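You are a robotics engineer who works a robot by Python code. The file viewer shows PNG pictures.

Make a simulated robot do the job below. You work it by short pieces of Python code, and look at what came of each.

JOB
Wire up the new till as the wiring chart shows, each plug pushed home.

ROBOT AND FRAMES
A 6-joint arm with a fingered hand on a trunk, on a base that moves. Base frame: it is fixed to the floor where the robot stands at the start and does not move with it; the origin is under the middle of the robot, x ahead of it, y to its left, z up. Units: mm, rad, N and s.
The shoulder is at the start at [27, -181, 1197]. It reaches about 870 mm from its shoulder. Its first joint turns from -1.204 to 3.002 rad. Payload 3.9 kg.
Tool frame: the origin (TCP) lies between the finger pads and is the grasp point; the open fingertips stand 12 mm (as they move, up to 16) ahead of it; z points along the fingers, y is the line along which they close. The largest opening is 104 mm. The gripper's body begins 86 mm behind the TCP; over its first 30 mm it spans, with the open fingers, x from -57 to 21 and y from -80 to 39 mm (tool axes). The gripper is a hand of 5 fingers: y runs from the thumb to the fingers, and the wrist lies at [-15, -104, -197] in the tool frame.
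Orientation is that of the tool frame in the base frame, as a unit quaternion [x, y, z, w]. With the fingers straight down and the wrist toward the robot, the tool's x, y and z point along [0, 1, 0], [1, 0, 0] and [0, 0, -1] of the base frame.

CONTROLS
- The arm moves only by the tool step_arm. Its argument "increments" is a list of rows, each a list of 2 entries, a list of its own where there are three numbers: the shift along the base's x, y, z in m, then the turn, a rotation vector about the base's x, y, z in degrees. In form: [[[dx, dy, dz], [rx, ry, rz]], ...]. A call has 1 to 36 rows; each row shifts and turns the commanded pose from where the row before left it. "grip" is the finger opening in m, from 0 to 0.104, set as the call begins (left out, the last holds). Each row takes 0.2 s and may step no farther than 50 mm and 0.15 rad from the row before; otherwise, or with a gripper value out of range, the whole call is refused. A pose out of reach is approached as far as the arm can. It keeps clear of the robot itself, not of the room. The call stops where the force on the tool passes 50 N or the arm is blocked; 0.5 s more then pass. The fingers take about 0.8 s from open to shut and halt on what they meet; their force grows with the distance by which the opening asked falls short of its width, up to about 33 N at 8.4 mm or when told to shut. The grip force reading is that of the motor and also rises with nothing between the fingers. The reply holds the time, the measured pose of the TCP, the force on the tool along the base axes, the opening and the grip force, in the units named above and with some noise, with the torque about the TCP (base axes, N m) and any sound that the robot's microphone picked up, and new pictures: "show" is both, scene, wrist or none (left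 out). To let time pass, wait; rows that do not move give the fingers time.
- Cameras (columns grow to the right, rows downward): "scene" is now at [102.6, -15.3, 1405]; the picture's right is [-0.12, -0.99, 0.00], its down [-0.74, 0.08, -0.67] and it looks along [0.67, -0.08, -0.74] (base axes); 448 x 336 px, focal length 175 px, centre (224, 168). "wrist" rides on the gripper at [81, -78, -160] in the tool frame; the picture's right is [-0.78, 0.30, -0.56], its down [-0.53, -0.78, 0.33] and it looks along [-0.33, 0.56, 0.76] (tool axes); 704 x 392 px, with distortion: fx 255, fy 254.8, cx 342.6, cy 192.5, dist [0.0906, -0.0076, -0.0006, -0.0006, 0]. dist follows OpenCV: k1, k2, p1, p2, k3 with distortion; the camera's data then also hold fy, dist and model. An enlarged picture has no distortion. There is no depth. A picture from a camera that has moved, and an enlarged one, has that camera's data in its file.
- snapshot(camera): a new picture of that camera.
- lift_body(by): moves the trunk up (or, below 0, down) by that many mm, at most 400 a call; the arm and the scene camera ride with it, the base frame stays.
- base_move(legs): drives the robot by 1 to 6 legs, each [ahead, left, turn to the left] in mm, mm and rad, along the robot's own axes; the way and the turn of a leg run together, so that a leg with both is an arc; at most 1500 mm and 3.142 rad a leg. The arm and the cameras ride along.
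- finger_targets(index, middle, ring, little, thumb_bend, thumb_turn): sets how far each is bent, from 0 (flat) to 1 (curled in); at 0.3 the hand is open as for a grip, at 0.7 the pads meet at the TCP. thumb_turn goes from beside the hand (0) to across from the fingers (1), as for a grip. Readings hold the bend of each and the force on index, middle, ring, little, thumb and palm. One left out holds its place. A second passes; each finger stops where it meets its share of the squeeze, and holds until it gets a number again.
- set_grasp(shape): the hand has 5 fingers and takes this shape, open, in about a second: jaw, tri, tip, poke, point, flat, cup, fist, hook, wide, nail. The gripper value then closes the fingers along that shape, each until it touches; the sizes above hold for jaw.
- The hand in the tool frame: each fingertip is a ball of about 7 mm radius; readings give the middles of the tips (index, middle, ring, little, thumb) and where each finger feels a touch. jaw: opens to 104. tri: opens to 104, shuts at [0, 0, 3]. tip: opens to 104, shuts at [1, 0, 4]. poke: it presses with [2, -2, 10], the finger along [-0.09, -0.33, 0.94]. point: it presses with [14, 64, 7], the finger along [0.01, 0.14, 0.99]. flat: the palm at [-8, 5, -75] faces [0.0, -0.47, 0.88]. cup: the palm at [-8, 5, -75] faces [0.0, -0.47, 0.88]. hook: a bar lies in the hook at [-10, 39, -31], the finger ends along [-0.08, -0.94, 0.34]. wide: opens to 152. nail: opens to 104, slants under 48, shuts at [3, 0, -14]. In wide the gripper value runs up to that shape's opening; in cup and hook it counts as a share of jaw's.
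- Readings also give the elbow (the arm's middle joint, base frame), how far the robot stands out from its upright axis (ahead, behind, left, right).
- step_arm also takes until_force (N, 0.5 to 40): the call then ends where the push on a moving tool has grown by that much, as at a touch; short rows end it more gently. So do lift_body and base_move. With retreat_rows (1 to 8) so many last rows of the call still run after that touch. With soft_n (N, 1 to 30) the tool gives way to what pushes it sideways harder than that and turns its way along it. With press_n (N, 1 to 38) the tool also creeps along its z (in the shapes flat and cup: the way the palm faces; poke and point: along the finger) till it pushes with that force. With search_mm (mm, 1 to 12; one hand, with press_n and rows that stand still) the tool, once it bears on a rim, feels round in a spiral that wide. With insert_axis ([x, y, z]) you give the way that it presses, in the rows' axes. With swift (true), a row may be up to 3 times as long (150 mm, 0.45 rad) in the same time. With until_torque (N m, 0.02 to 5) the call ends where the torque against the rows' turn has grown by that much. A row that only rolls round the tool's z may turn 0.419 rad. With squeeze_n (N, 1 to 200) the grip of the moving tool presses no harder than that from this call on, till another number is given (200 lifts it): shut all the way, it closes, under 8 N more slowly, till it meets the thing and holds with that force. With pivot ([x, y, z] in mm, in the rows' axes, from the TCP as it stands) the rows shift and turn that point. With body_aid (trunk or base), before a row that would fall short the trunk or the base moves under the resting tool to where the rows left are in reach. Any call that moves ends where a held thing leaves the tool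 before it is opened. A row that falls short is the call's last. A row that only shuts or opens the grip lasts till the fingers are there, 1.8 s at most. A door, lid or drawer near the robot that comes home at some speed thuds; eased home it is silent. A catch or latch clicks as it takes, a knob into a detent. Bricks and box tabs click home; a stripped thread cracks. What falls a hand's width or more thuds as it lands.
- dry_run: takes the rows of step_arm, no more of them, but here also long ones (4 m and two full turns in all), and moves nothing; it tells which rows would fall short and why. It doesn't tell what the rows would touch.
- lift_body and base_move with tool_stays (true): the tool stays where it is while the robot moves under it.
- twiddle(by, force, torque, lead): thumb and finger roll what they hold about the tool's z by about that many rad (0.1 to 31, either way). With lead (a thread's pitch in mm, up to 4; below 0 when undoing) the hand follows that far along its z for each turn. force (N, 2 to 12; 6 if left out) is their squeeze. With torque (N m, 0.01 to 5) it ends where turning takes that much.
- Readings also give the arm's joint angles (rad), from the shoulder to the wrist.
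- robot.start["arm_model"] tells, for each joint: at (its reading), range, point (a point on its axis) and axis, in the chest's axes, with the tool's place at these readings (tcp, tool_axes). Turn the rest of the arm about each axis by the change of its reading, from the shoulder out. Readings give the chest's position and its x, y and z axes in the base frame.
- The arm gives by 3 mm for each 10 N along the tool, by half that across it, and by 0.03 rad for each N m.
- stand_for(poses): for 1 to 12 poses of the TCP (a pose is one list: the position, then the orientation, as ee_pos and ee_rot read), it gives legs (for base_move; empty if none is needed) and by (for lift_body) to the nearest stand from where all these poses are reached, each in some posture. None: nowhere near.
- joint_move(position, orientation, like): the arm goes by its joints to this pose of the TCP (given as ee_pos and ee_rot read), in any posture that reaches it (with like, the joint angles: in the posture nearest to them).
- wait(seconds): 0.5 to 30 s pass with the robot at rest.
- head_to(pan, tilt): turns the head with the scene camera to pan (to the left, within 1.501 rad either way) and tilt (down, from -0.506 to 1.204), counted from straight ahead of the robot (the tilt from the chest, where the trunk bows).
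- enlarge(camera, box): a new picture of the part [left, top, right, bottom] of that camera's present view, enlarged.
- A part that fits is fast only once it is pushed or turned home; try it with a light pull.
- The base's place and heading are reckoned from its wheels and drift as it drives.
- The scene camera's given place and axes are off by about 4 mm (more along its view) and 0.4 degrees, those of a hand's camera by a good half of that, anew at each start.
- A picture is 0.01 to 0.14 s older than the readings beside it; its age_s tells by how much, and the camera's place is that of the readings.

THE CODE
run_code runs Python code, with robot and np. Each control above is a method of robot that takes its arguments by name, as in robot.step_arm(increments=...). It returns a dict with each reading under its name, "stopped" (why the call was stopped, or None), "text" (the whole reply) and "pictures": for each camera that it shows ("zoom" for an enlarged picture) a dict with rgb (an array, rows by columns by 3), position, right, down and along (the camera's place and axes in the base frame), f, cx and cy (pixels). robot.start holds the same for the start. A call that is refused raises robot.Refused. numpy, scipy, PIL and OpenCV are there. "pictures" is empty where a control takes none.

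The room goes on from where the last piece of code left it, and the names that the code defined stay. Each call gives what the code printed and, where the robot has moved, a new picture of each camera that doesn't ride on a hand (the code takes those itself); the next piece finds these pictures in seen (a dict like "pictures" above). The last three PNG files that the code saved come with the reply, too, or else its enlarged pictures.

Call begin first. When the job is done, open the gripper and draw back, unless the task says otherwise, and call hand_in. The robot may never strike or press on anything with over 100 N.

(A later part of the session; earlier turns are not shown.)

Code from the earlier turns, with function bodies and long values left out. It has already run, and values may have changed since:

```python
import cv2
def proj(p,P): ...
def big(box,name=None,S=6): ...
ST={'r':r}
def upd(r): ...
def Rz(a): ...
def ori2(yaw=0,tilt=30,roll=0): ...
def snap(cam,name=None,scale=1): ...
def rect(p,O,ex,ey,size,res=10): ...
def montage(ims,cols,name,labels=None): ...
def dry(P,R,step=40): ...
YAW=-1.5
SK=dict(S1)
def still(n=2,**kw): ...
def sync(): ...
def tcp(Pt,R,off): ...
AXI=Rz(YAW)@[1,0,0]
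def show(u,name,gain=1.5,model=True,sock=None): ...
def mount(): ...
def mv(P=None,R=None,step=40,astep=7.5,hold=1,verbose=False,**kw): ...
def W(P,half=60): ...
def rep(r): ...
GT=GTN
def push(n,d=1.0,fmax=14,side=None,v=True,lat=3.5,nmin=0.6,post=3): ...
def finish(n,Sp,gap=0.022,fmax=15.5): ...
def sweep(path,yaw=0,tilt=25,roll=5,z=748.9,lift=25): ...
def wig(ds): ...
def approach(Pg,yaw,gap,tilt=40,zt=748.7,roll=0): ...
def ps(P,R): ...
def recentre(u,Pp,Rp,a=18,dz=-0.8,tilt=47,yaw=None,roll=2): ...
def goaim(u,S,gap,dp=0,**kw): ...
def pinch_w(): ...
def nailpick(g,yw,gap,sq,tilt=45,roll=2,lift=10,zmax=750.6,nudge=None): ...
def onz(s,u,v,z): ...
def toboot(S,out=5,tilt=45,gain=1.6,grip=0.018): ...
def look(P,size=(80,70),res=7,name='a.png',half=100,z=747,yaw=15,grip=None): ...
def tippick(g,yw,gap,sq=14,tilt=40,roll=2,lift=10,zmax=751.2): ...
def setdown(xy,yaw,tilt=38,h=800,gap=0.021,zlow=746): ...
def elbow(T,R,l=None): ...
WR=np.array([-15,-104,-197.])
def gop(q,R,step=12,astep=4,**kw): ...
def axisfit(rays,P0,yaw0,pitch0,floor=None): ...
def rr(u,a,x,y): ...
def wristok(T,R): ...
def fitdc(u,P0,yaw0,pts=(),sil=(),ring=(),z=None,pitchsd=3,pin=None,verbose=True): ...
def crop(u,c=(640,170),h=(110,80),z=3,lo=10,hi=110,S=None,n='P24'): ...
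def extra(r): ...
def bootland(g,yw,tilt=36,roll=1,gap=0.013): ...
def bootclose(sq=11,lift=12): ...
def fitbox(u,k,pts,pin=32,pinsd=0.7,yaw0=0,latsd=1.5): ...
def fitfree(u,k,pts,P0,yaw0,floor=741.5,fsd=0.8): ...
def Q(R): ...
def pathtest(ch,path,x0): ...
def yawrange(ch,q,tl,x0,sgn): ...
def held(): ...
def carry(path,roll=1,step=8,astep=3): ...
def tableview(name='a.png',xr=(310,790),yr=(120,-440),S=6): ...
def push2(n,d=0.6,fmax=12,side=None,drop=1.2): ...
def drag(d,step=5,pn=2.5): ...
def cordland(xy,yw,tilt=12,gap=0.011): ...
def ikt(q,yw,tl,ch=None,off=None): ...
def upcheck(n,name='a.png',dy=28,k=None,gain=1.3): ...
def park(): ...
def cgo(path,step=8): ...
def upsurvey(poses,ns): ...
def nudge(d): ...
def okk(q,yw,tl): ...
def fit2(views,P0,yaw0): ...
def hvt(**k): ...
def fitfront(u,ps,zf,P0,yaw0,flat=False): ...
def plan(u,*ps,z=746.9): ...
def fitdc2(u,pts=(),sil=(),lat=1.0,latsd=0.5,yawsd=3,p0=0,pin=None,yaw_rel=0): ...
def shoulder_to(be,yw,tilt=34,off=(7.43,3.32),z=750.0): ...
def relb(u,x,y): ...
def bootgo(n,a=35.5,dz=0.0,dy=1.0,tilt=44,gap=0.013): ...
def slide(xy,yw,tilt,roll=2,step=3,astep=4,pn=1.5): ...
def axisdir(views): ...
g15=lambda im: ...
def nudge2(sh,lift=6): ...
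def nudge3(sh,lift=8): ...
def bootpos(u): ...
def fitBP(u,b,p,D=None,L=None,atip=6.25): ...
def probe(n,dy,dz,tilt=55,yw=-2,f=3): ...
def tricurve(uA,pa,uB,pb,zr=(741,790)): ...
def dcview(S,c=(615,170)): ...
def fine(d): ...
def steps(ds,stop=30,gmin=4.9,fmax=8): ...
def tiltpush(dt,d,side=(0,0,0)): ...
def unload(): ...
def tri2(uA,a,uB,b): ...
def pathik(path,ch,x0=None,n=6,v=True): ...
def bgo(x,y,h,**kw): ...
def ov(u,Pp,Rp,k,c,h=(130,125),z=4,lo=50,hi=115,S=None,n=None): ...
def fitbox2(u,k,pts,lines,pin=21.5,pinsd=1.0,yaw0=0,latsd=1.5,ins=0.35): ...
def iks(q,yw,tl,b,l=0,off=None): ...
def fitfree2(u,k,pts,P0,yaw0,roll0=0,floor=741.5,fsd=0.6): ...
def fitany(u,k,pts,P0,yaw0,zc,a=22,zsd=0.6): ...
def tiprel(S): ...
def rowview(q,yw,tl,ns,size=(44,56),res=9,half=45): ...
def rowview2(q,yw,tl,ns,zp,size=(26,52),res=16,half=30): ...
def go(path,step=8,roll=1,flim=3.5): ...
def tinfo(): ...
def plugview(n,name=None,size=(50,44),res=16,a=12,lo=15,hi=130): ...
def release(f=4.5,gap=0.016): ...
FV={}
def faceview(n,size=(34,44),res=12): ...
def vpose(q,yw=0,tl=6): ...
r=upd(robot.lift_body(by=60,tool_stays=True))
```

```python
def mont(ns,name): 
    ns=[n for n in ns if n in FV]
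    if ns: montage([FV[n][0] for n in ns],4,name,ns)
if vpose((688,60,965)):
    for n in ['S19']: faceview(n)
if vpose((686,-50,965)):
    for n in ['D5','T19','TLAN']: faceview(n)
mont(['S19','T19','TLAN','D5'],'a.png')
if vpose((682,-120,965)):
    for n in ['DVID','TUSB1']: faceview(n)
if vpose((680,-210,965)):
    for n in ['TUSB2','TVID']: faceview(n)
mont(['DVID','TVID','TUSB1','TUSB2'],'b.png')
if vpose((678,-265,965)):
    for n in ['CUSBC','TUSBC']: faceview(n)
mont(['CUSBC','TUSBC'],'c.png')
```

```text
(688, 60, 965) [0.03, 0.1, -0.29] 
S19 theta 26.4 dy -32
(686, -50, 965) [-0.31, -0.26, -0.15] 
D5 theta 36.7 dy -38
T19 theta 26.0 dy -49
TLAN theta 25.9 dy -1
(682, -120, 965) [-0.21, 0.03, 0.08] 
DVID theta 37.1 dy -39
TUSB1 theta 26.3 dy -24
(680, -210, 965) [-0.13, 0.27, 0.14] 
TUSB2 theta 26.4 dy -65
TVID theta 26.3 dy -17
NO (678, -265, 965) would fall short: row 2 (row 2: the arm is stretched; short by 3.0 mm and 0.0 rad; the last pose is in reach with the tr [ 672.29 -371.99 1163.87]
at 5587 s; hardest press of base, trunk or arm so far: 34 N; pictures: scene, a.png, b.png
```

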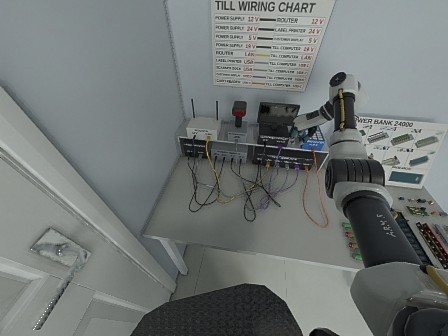

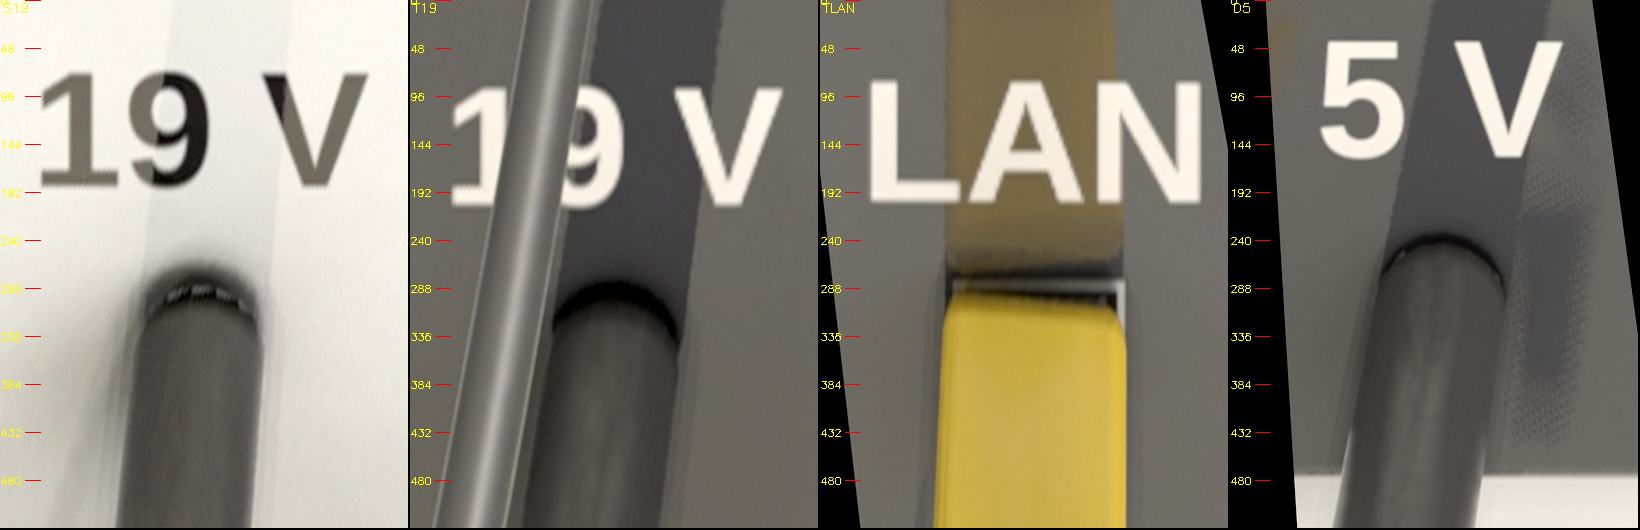

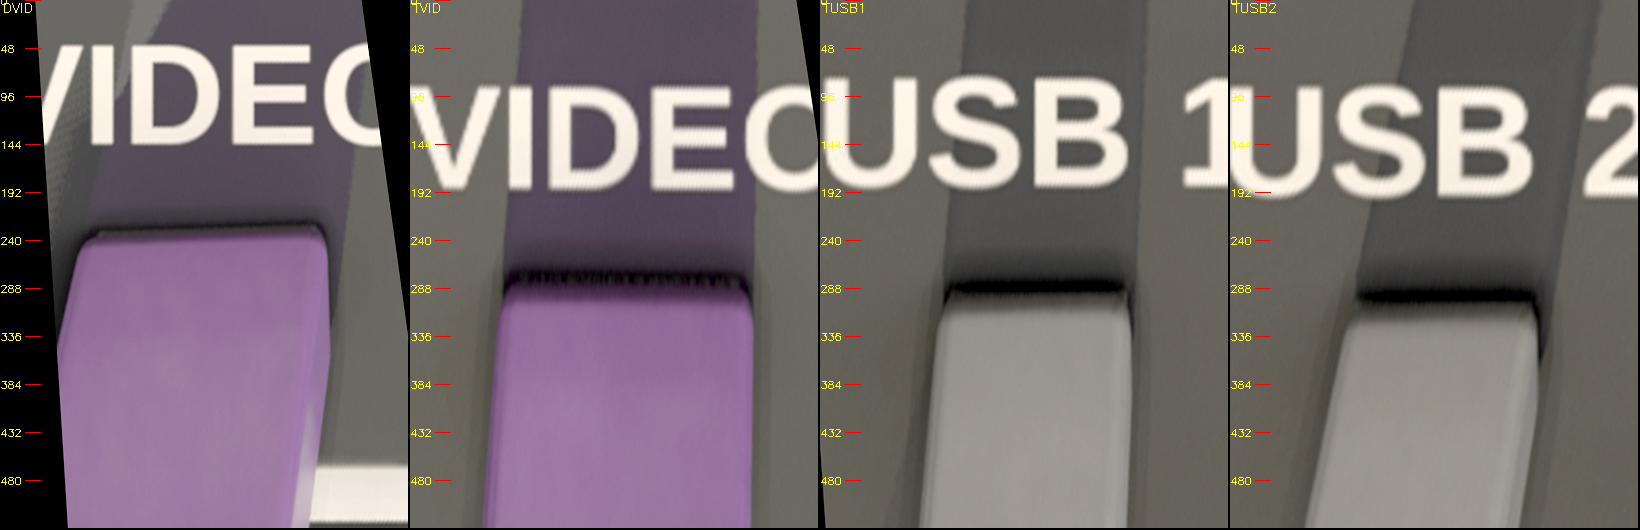

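```python
if vpose((668,-258,963),0,7):
    for n in ['CUSBC','TUSBC']: faceview(n)
mont(['CUSBC','TUSBC'],'c.png')
for b in ([-21.9,13.8,0.318],[-21.9,13.8,0.56],[10,40,0.56]):
    print(b,[iks(q,yw,tl,b,0) for q,yw,tl in [((690,235,965),0,6),((680,220,965),10,8)]])
```

```text
(668, -258, 963) [0.32, -0.29, 0.32] 
CUSBC theta 39.7 dy -34
TUSBC theta 28.1 dy -19
[-21.9, 13.8, 0.318] ['X', 'X']
[-21.9, 13.8, 0.56] ['(m0.3 j3 0.5 el[387, 28, 1145])', '(m0.3 j3 0.6 el[389, 18, 1128])']
[10, 40, 0.56] ['(m0.3 j3 1.0 el[402, 34, 1063])', '(m0.3 j3 1.1 el[404, 22, 1057])']
at 5589 s; hardest press of base, trunk or arm so far: 34 N; pictures: scene, c.png
```

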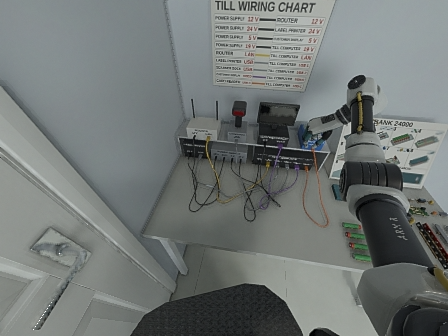

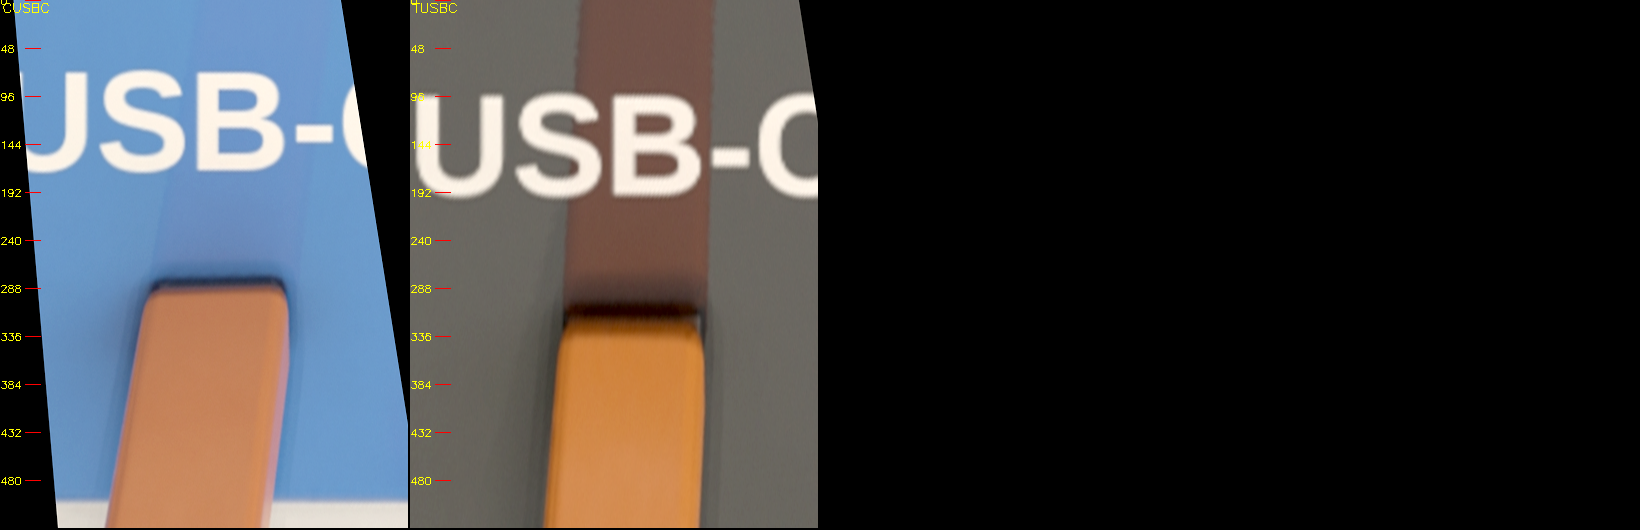

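```python
vpose((675,-60,970),0,8); vpose((675,100,968),0,8)
for q,yw,tl in [((680,190,965),0,8),((675,180,965),0,8),((670,170,965),0,8),((670,200,965),0,12),((660,200,965),0,12),((670,150,965),0,8)]:
    R=ori2(yw,tl,1); print(q,tl,dry(tcp(q,R,GT),R)[:90])
```

```text
(675, -60, 970) [0.02, 0.18, 0.14] 
(675, 100, 968) [0.16, 0.12, -0.23] 
(680, 190, 965) 8 would fall short: row 3 (row 3: the arm is stretched; short by 3.0 mm and 0.0 rad; the las
(675, 180, 965) 8 every row is in reach
(670, 170, 965) 8 every row is in reach
(670, 200, 965) 12 every row is in reach
(660, 200, 965) 12 every row is in reach
(670, 150, 965) 8 every row is in reach
at 5595 s; hardest press of base, trunk or arm so far: 34 N; pictures: scene
```

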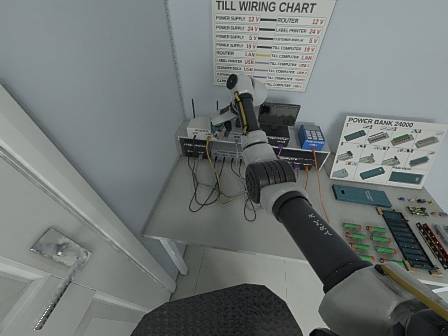

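```python
if vpose((675,180,965),0,8):
    for n in ['RLAN','R12','PUSB','P24']: faceview(n)
mont(['P24','PUSB','R12','RLAN'],'a.png'); p=snap('wrist','b.png',2)
```

```text
(675, 180, 965) [-0.28, -0.28, -0.16] 
RLAN theta 41.9 dy -78
R12 theta 42.0 dy -148
PUSB theta 29.8 dy -128
P24 theta 29.8 dy -188
at 5597 s; hardest press of base, trunk or arm so far: 34 N; pictures: scene, a.png, b.png
```

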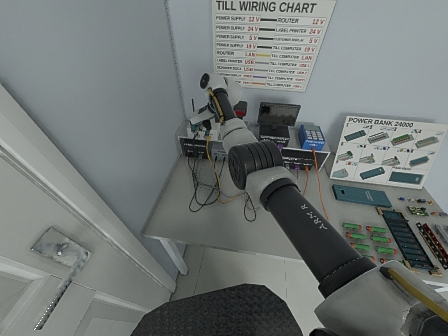

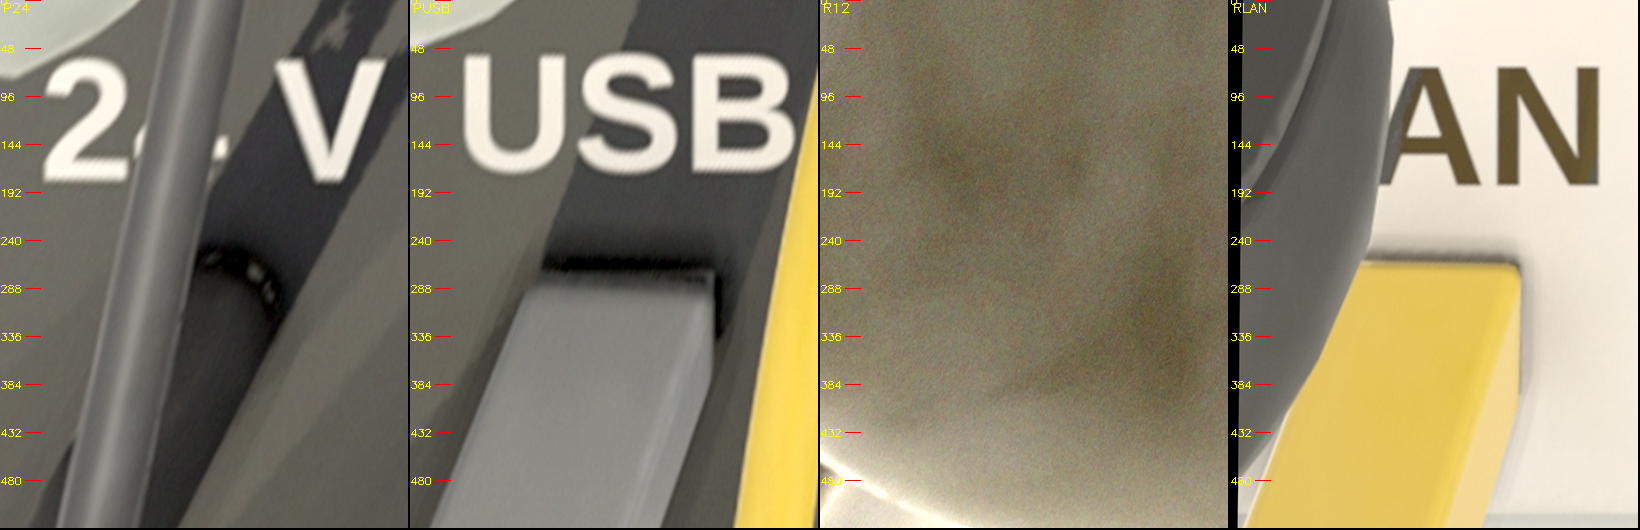

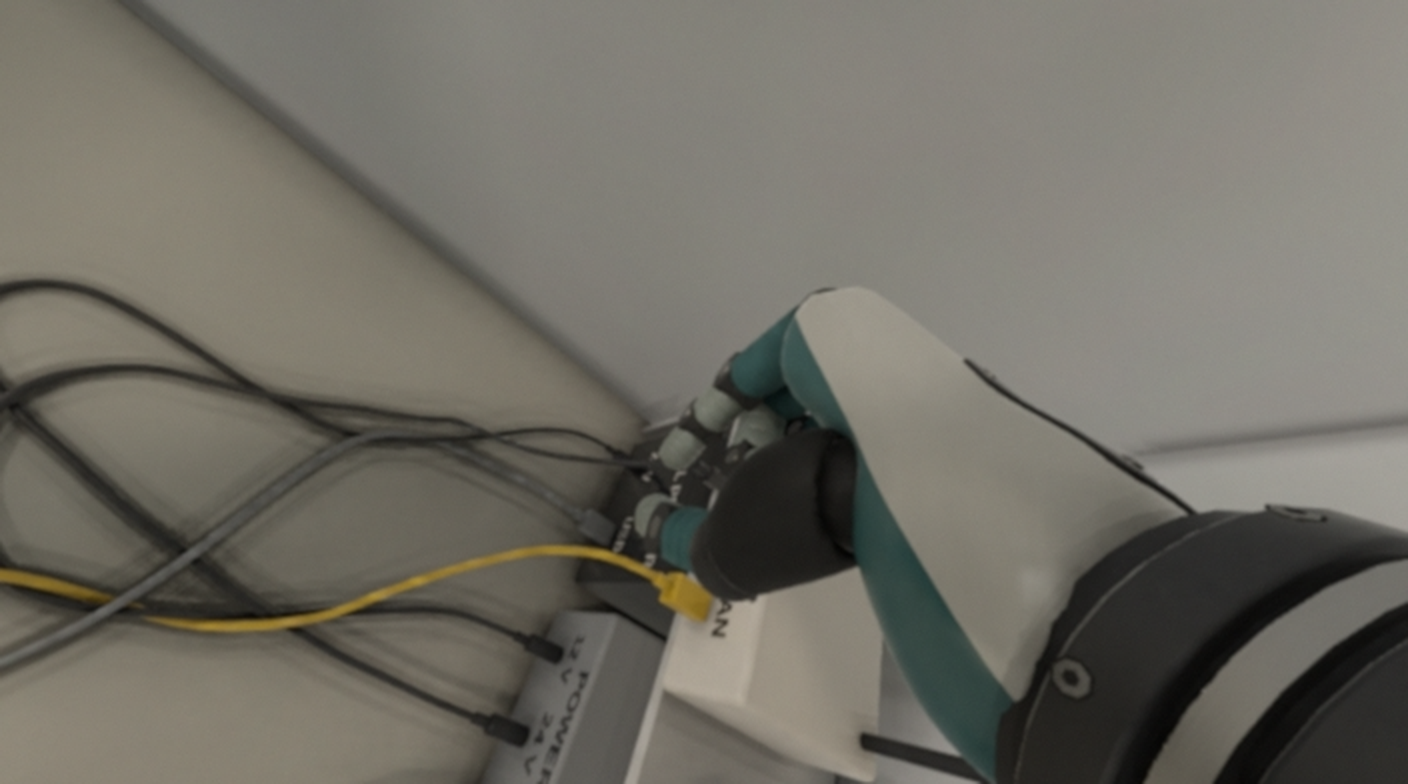

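```python
ok=vpose((645,205,965),32,8) or vpose((635,190,965),32,10)
if ok:
    for n in ['R12','RLAN','P24','PUSB']: faceview(n)
mont(['P24','PUSB','R12','RLAN'],'a.png')
```

```text
NO (645, 205, 965) would fall short: row 2, 3, 4, 5 (row 2: the arm is stretched; short by 6.0 mm and 0.087 rad; the last pose is in reach  [ 690.91  107.54 1163.54]
NO (635, 190, 965) would fall short: row 3, 4, 5 (row 3: the arm is stretched; short by 7.0 mm and 0.122 rad; the last pose is in reach wit [ 674.98   88.85 1162.98]
at 5597 s; hardest press of base, trunk or arm so far: 34 N; pictures: scene, a.png
```

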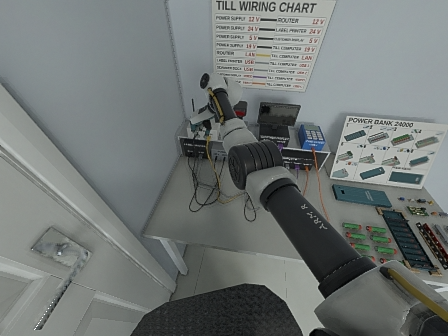

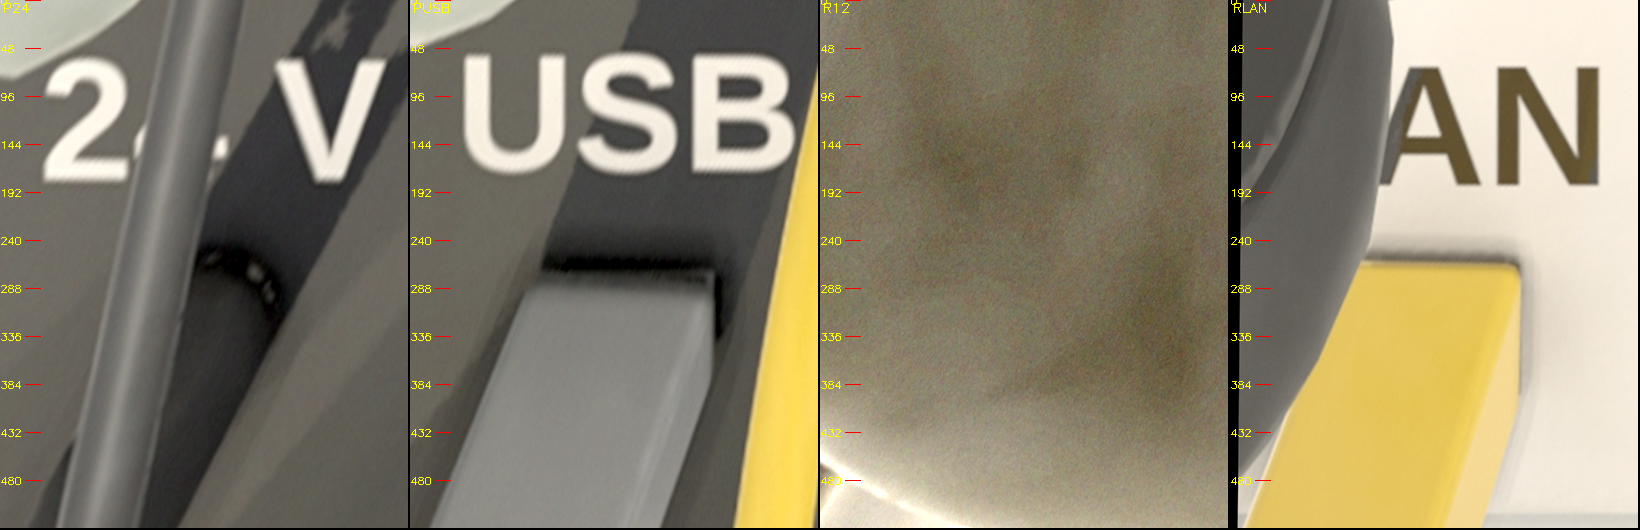

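```python
vpose((640,160,965),0,12)
ok=vpose((625,195,965),35,16) or vpose((605,180,965),35,16)
if ok:
    for n in ['R12','RLAN','P24','PUSB']: faceview(n)
    mont(['P24','PUSB','R12','RLAN'],'a.png')
```

```text
(640, 160, 965) [-0.1, -0.34, 0.01] 
(625, 195, 965) [0.1, -0.23, 0.1] 
R12 theta 44.0 dy -189
RLAN not in view
P24 theta 30.9 dy -228
PUSB theta 30.8 dy -169
at 5601 s; hardest press of base, trunk or arm so far: 34 N; pictures: scene, a.png
```

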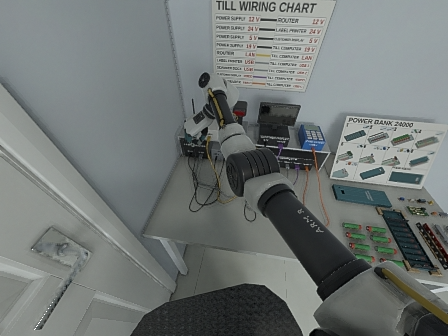

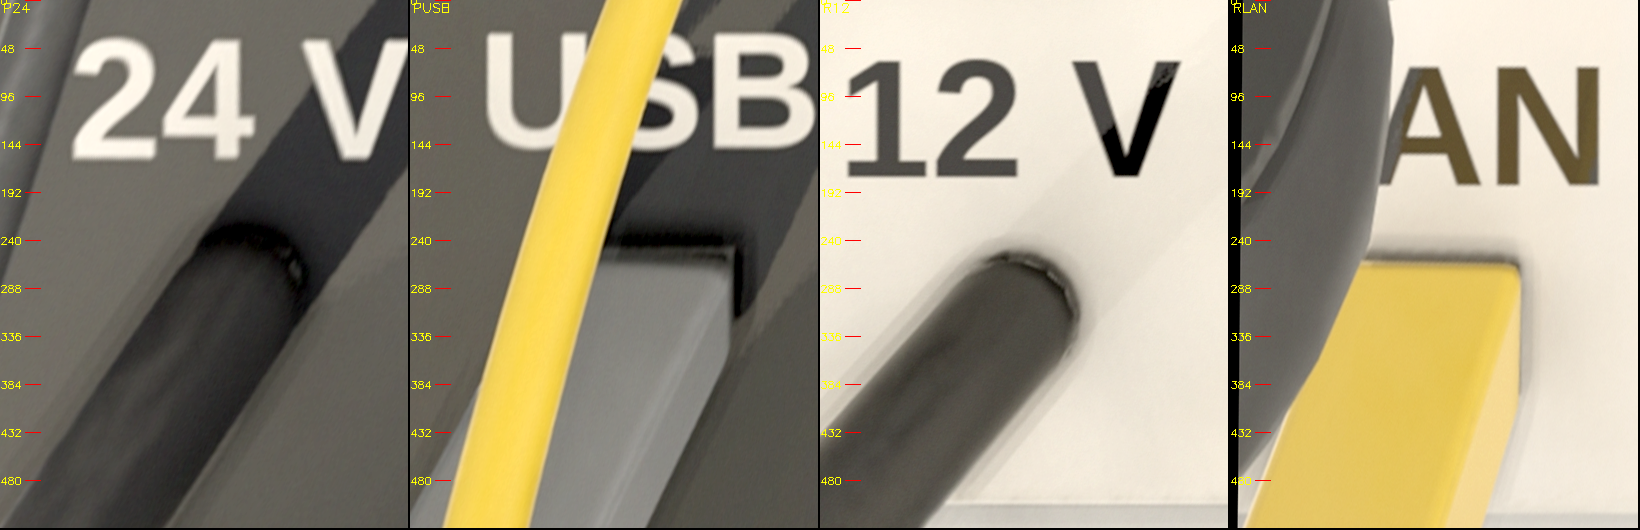

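```python
vpose((620,120,965),0,20); vpose((590,-35,940),-2,35)
p=snap('wrist','b.png',2)
u=tableview('a.png',xr=(450,790),yr=(200,-350),S=6)
```

```text
(620, 120, 965) [0.3, 0.37, 0.45] 
(590, -35, 940) [0.27, -0.12, -0.24]
at 5607 s; hardest press of base, trunk or arm so far: 34 N; pictures: scene, b.png, a.png
```

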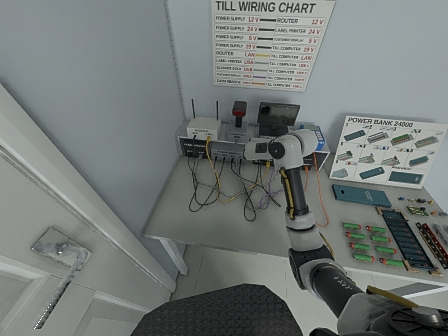

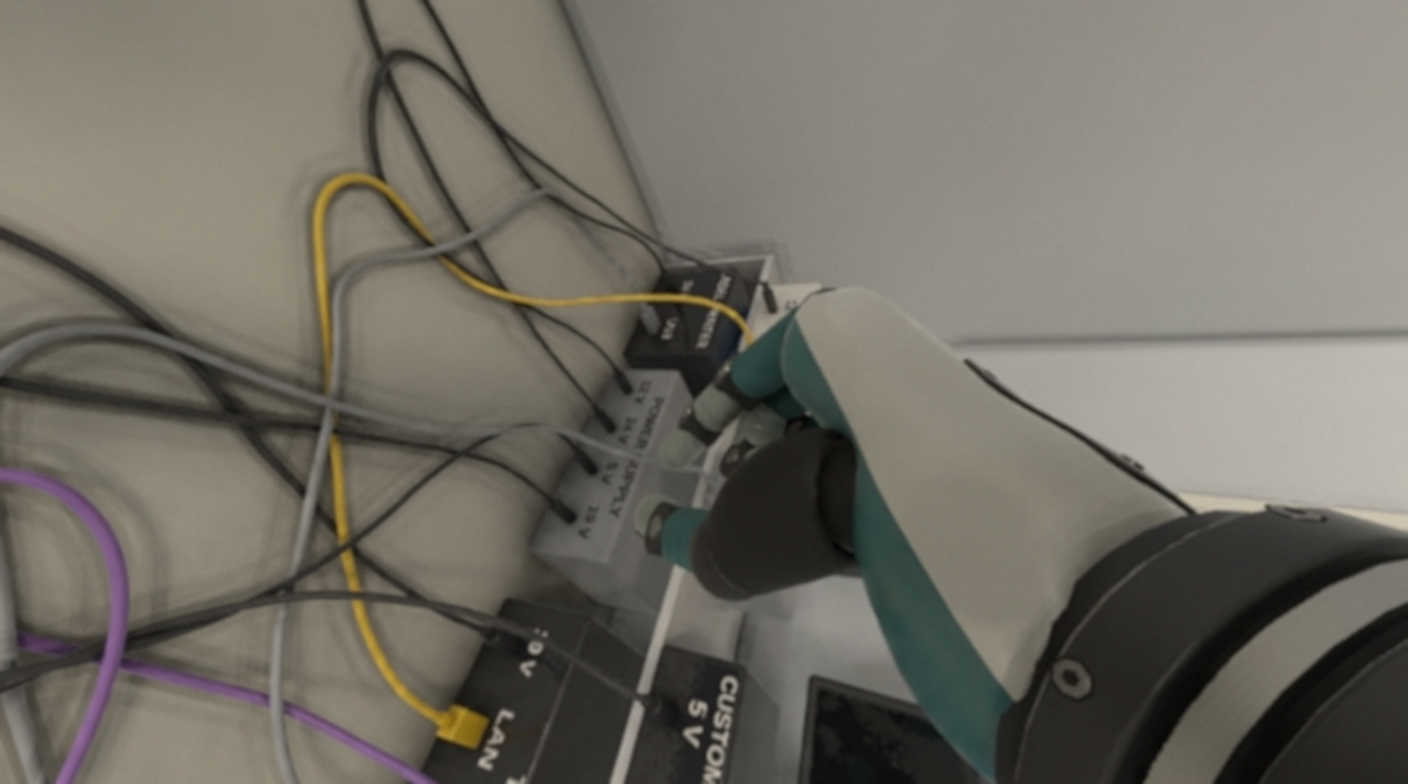

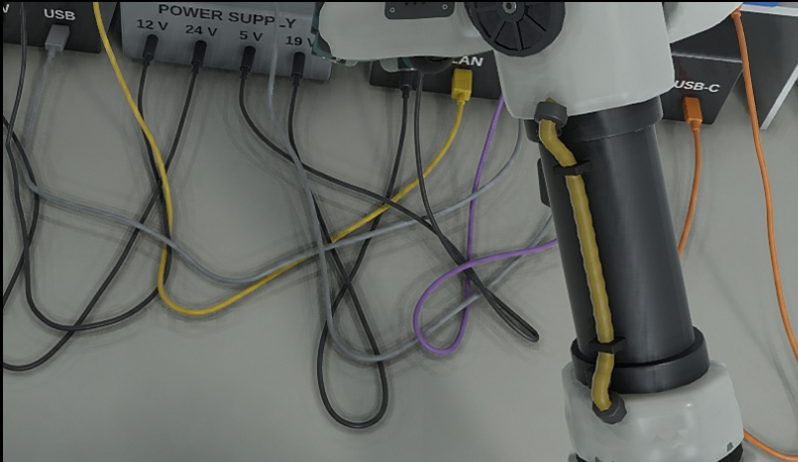

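```python
r=upd(robot.lift_body(by=-45,tool_stays=True)); sync(); print(r['stopped'],r['chest position'])
ok=go([((640,-33,855),-2,42),((685,-28,812),-2,44),((710,-10,797),-2,44),((722,5,790),-2,44)],step=7,flim=2.5)
u0=hvt(); show(u0,'b.png',model=False,gain=1.8,sock='S19'); p=snap('wrist','c.png',2)
s=snap('scene'); c=proj(s,[SK['SUSB']-AXI*30])[0]
u=big([int(c[0]-35),int(c[1]-20),int(c[0]+50),int(c[1]+45)],'a.png',8)
```

```text
None [-18.1, 9.0, 1157.6]
(640, -33, 855) [ 0.17 -0.09 -0.12] [0.0, 0.0, 0.0, 0.1, 0.0, 0.0]  
(685, -28, 812) [0.51 0.16 0.18] [0.0, 0.0, 0.1, 0.1, 0.0, 0.1]  
(710, -10, 797) [-0.03  0.26 -0.13] [0.0, 0.1, 0.0, 0.0, 0.0, 0.1]  
(722, 5, 790) [-0.17 -0.23  0.2 ] [0.1, 0.0, 0.1, 0.1, 0.0, 0.0]
at 5618 s; hardest press of base, trunk or arm so far: 34 N; pictures: scene, b.png, c.png, a.png
```

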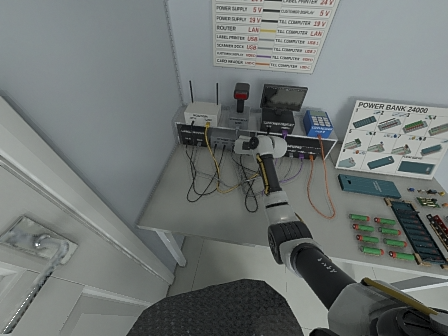

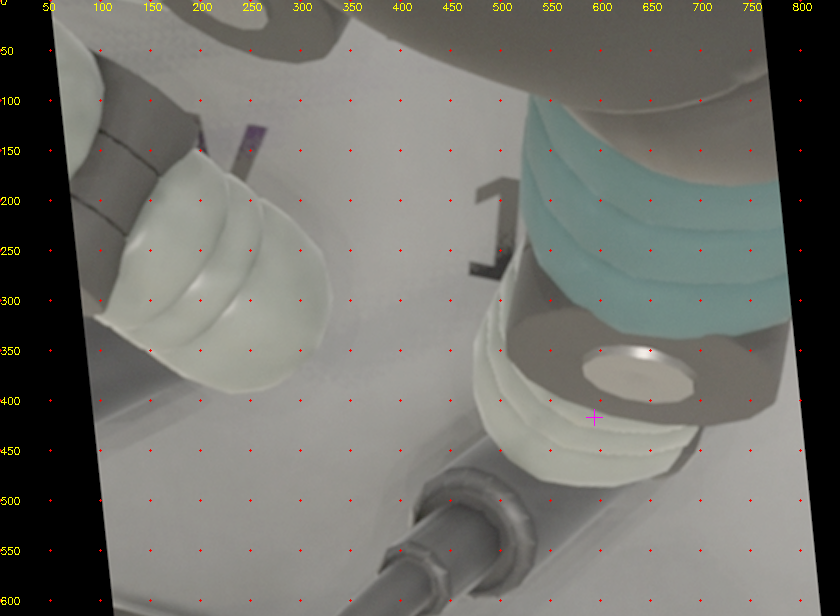

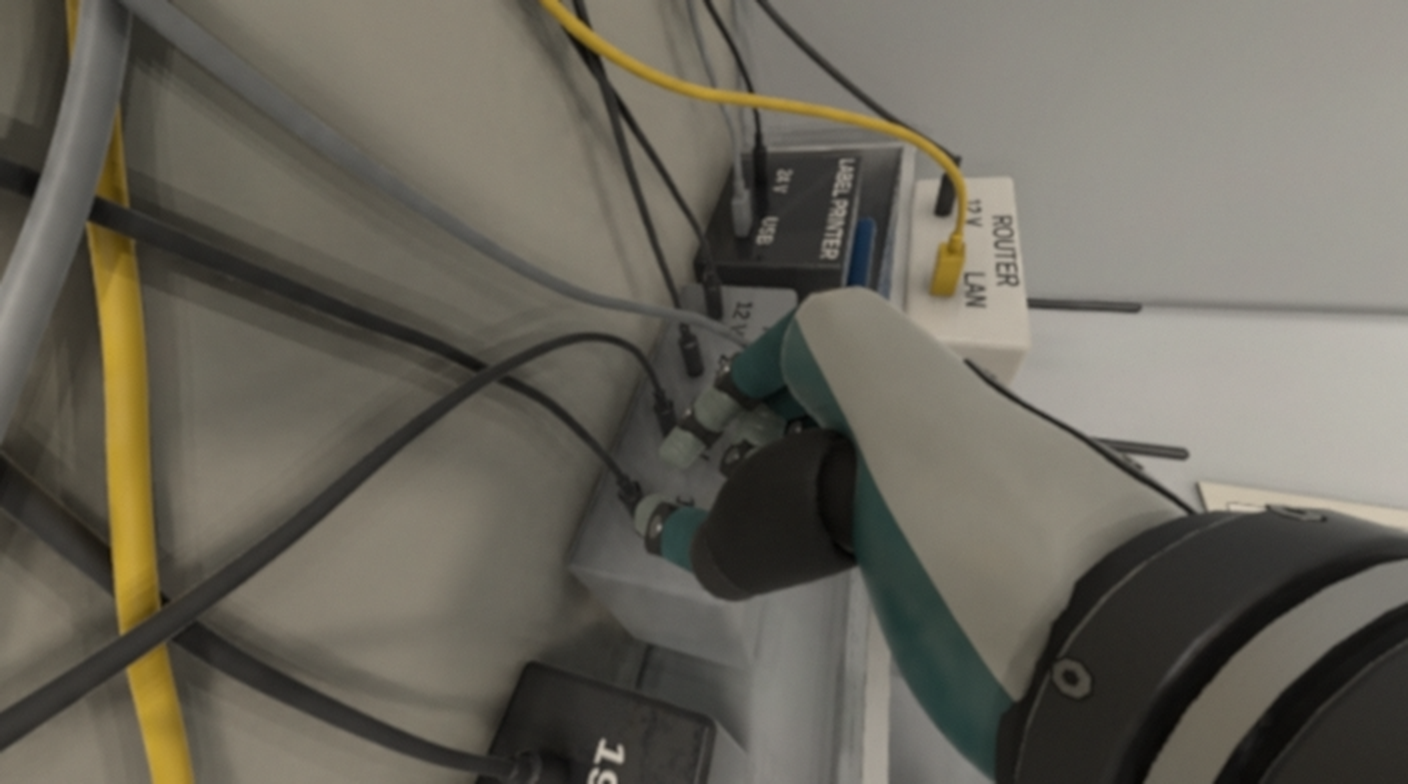

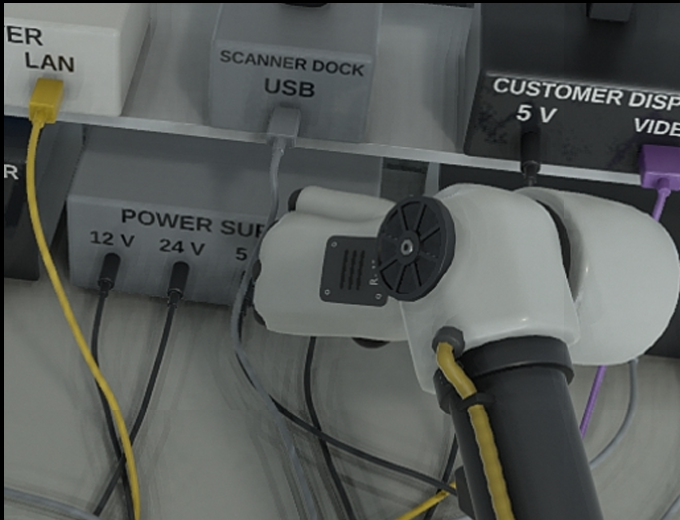

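```python
R=ori2(YAW,44,1); g=SK['S19']-AXI*33+[0,1.0,0]; T=tcp(g,R,GT); print(g)
r=mv(T+[0,0,13],R,step=4); r=mv(T+[0,0,13],R); rep(r)
r=mv(T,R,step=2,until_force=2); r=still(3); rep(r)
u0=hvt(); show(u0,'b.png',model=False,gain=1.8,sock='S19')
r=still(8,grip=0.0,squeeze_n=5); tinfo()
u=hvt(); show(u,'a.png',model=False,gain=1.8,sock='S19')
```

```text
[732.85   6.7  770.44]
pos [730.2, 7.5, 786.2] F [-0.9, 0.4, -0.1] gap 14.1 ff [0.1, 0.1, 0.0, 0.0, 0.1] mid [731.98   6.95 783.4 ]  
pos [731.9, 6.8, 773.4] F [-0.33, -0.14, 0.25] gap 14.1 ff [0.0, 0.0, 0.1, 0.0, 0.0] mid [733.68   6.23 770.61]  
touch [(0, [733.9, 9.9, 769.1], [-0.3, -5.2, -1.7]), (4, [734.9, 4.6, 768.9], [1.5, 6.3, -2.4])] balls [734.1  15.1 770.8] [733.4  -1.7 771.4] F [-0.41, -0.5, 0.52] 2.7 3.1 0.9
at 5626 s; hardest press of base, trunk or arm so far: 34 N; pictures: scene, b.png, a.png
```

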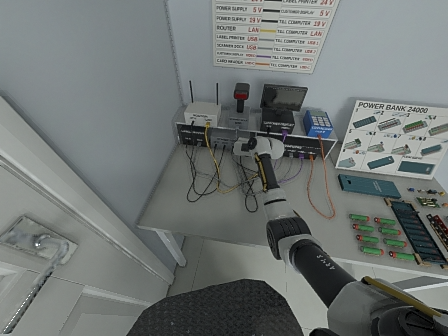

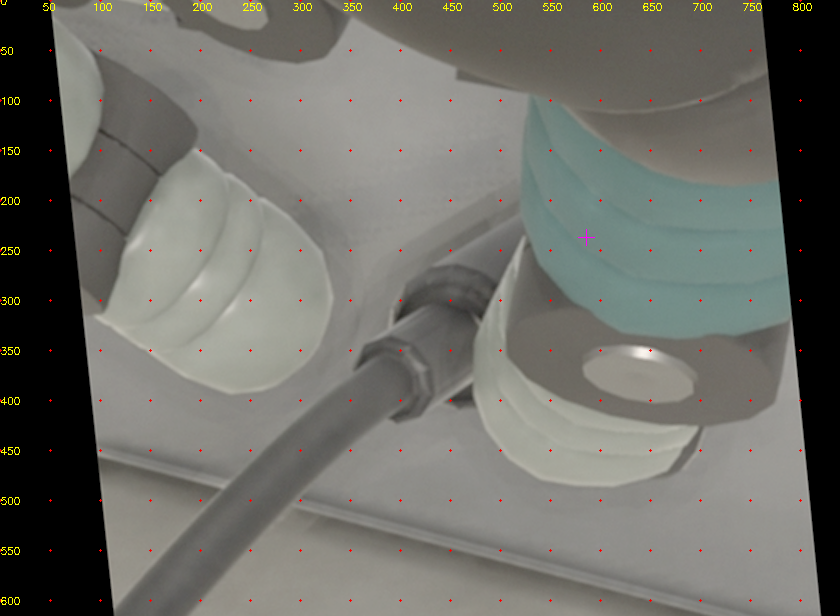

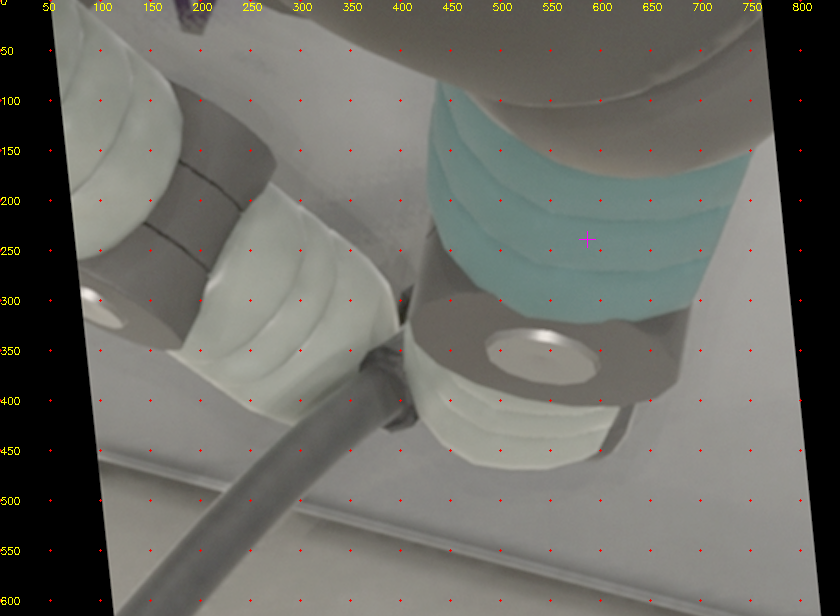

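```python
r=still(5,grip=0.012); fine([0,0,-1.3]); fine([0,0,-1.3]); print(pinch_w())
r=still(8,grip=0.0,squeeze_n=5); tinfo()
u=hvt(); show(u,'a.png',model=False,gain=1.8,sock='S19')
```

```text
F [-0.22, -0.26, 0.07] [0.0, 0.0, 0.0, 0.1, 0.1] 11.7 
F [0.03, 0.02, 0.13] [0.0, 0.1, 0.1, 0.0, 0.0] 11.7 
[733.     5.8  768.32]
touch [(0, [732.8, 9.2, 766.0], [0.6, -5.1, 0.7]), (4, [733.1, 2.8, 767.3], [0.3, 5.5, 0.1])] balls [732.2  14.3 765.3] [732.9  -2.6 767.1] F [0.46, -0.65, 0.49] 5.2 6.0 0.1
at 5632 s; hardest press of base, trunk or arm so far: 34 N; pictures: scene, a.png
```

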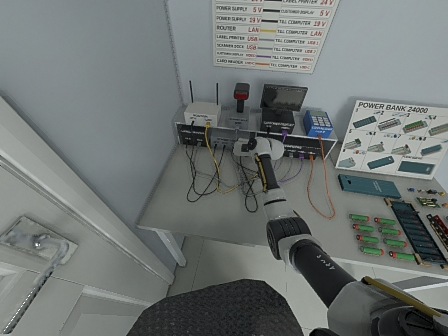

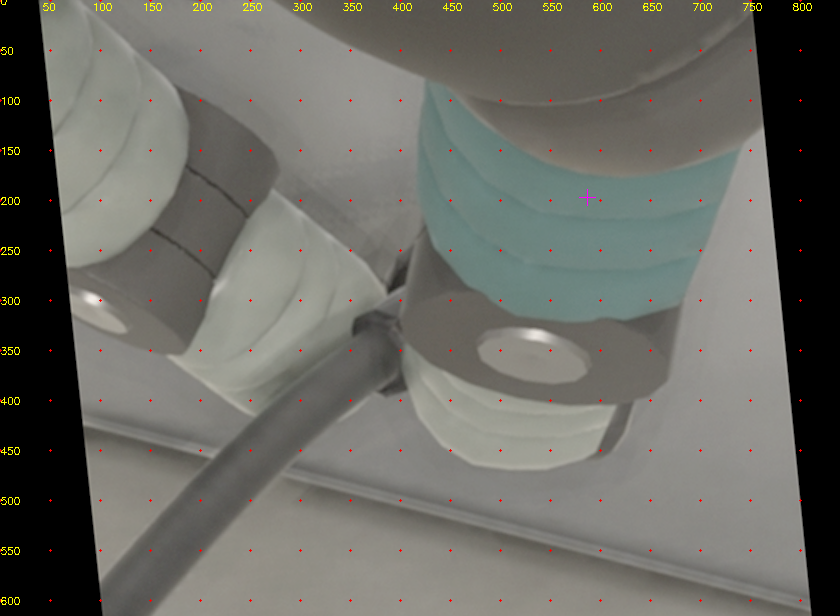

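```python
for k in range(3):
    r=fine([0.3,-0.2,0.9])
    if r['mean force'][2]<-0.25: break
r=still(3,grip=0.0,squeeze_n=7); tinfo()
for k in range(18):
    F=np.array(ST['r']['mean force']); side=np.clip([0,0.3*F[1],0.3*F[2]],-0.4,0.4)
    s=push(1,d=0.8,fmax=16,side=side); F=np.array(ST['r']['mean force'])
    if s or -F[0]>13.5 or np.hypot(F[1],F[2])>2.8 or not held(): break
tinfo(); print(ST['r']['wrist_torque'])
u=hvt(); show(u,'a.png',model=False,gain=1.8,sock='S19')
```

```text
F [0.6, -1.08, -0.07] [5.2, 0.0, 0.1, 0.0, 5.8] 0.1 
F [-0.28, -0.26, -0.78] [5.5, 0.0, 0.0, 0.0, 5.8] 0.1 
touch [(0, [732.6, 10.2, 769.0], [-0.7, -4.1, -0.3]), (4, [733.2, 3.6, 770.1], [-0.1, 5.5, -0.6])] balls [733.3  14.3 769.3] [733.3  -1.9 770.7] F [-1.21, 0.11, -0.59] 7.0 7.1 0.1
1: x731 F(-1.2 -0.5 0.4) N7/7
1: x731 F(-2.5 -0.2 0.2) N7/7
1: x732 F(-3.9 -0.1 -0.1) N7/7
1: x732 F(-4.7 0.1 -0.5) N7/8
1: x732 F(-5.5 -0.5 -0.1) N7/8
1: x733 F(-6.9 -0.2 -0.3) N8/8
1: x733 F(-7.8 0.1 -0.3) N8/8
1: x733 F(-9.0 0.0 0.1) N8/9
1: x734 F(-10.3 0.0 0.6) N9/9
1: x735 F(-11.1 -0.3 0.4) N10/10
1: x735 F(-13.2 -0.7 0.8) N11/11
1: x735 F(-13.3 0.2 0.2) N11/11
1: x734 F(-15.0 0.2 0.8) N12/11
touch [(0, [737.6, 10.7, 768.1], [0.6, -3.5, 0.6]), (4, [737.4, 2.6, 767.6], [2.7, 3.9, 0.4])] balls [736.9  14.2 767.4] [734.7  -1.3 767.1] F [-15.03, 0.22, 0.79] 12.4 11.2 0.1
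[-0.03, 0.03, -0.03]
at 5646 s; hardest press of base, trunk or arm so far: 34 N; pictures: scene, a.png
```

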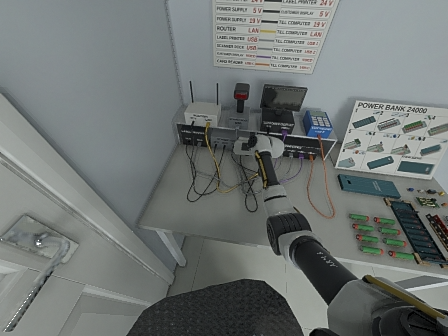

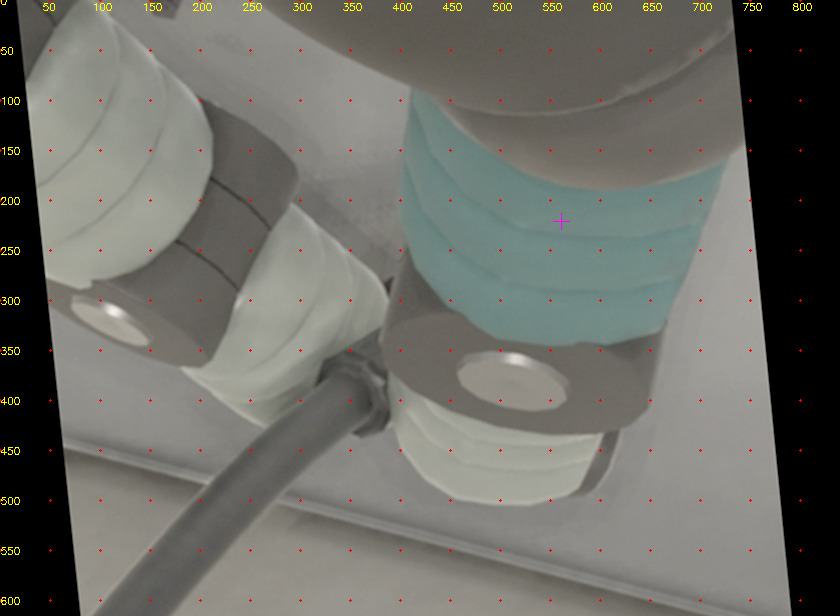

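```python
release(f=4.0)
R=ori2(YAW,44,1); g=SK['S19']-AXI*42+[0,1.5,16]; T=tcp(g,R,GT)
r=mv(T,R,step=2,until_force=2.5); rep(r); still(4,grip=0.013)
ok=go([((708,-10,798),-2,44),((685,-28,814),-2,44),((640,-33,858),-2,42),((600,-35,930),-2,38)],step=8,flim=2.5)
p=snap('wrist','b.png',2)
u=tableview('a.png',xr=(450,790),yr=(200,-350),S=6)
```

```text
eased [-2.99, 0.7, -0.11]
touch [] balls [736.6  20.  768.7] [735.2 -10.8 769.1] F [-0.75, -0.11, -0.13] 0.0 0.0 18.8
pos [720.4, 8.9, 789.6] F [0.1, -0.4, -0.7] gap 18.8 ff [0.0, 0.0, 0.0, 0.0, 0.0] mid [721.71   8.29 786.71]  
(708, -10, 798) [-0.2   0.2  -0.07] [0.0, 0.1, 0.0, 0.0, 0.1, 0.1]  
(685, -28, 814) [-0.21  0.15 -0.24] [0.0, 0.1, 0.0, 0.0, 0.0, 0.0]  
(640, -33, 858) [-0.03  0.09 -0.07] [0.0, 0.1, 0.1, 0.0, 0.0, 0.1]  
(600, -35, 930) [-0.13  0.13  0.03] [0.0, 0.0, 0.1, 0.0, 0.0, 0.0]
at 5666 s; hardest press of base, trunk or arm so far: 34 N; pictures: scene, b.png, a.png
```

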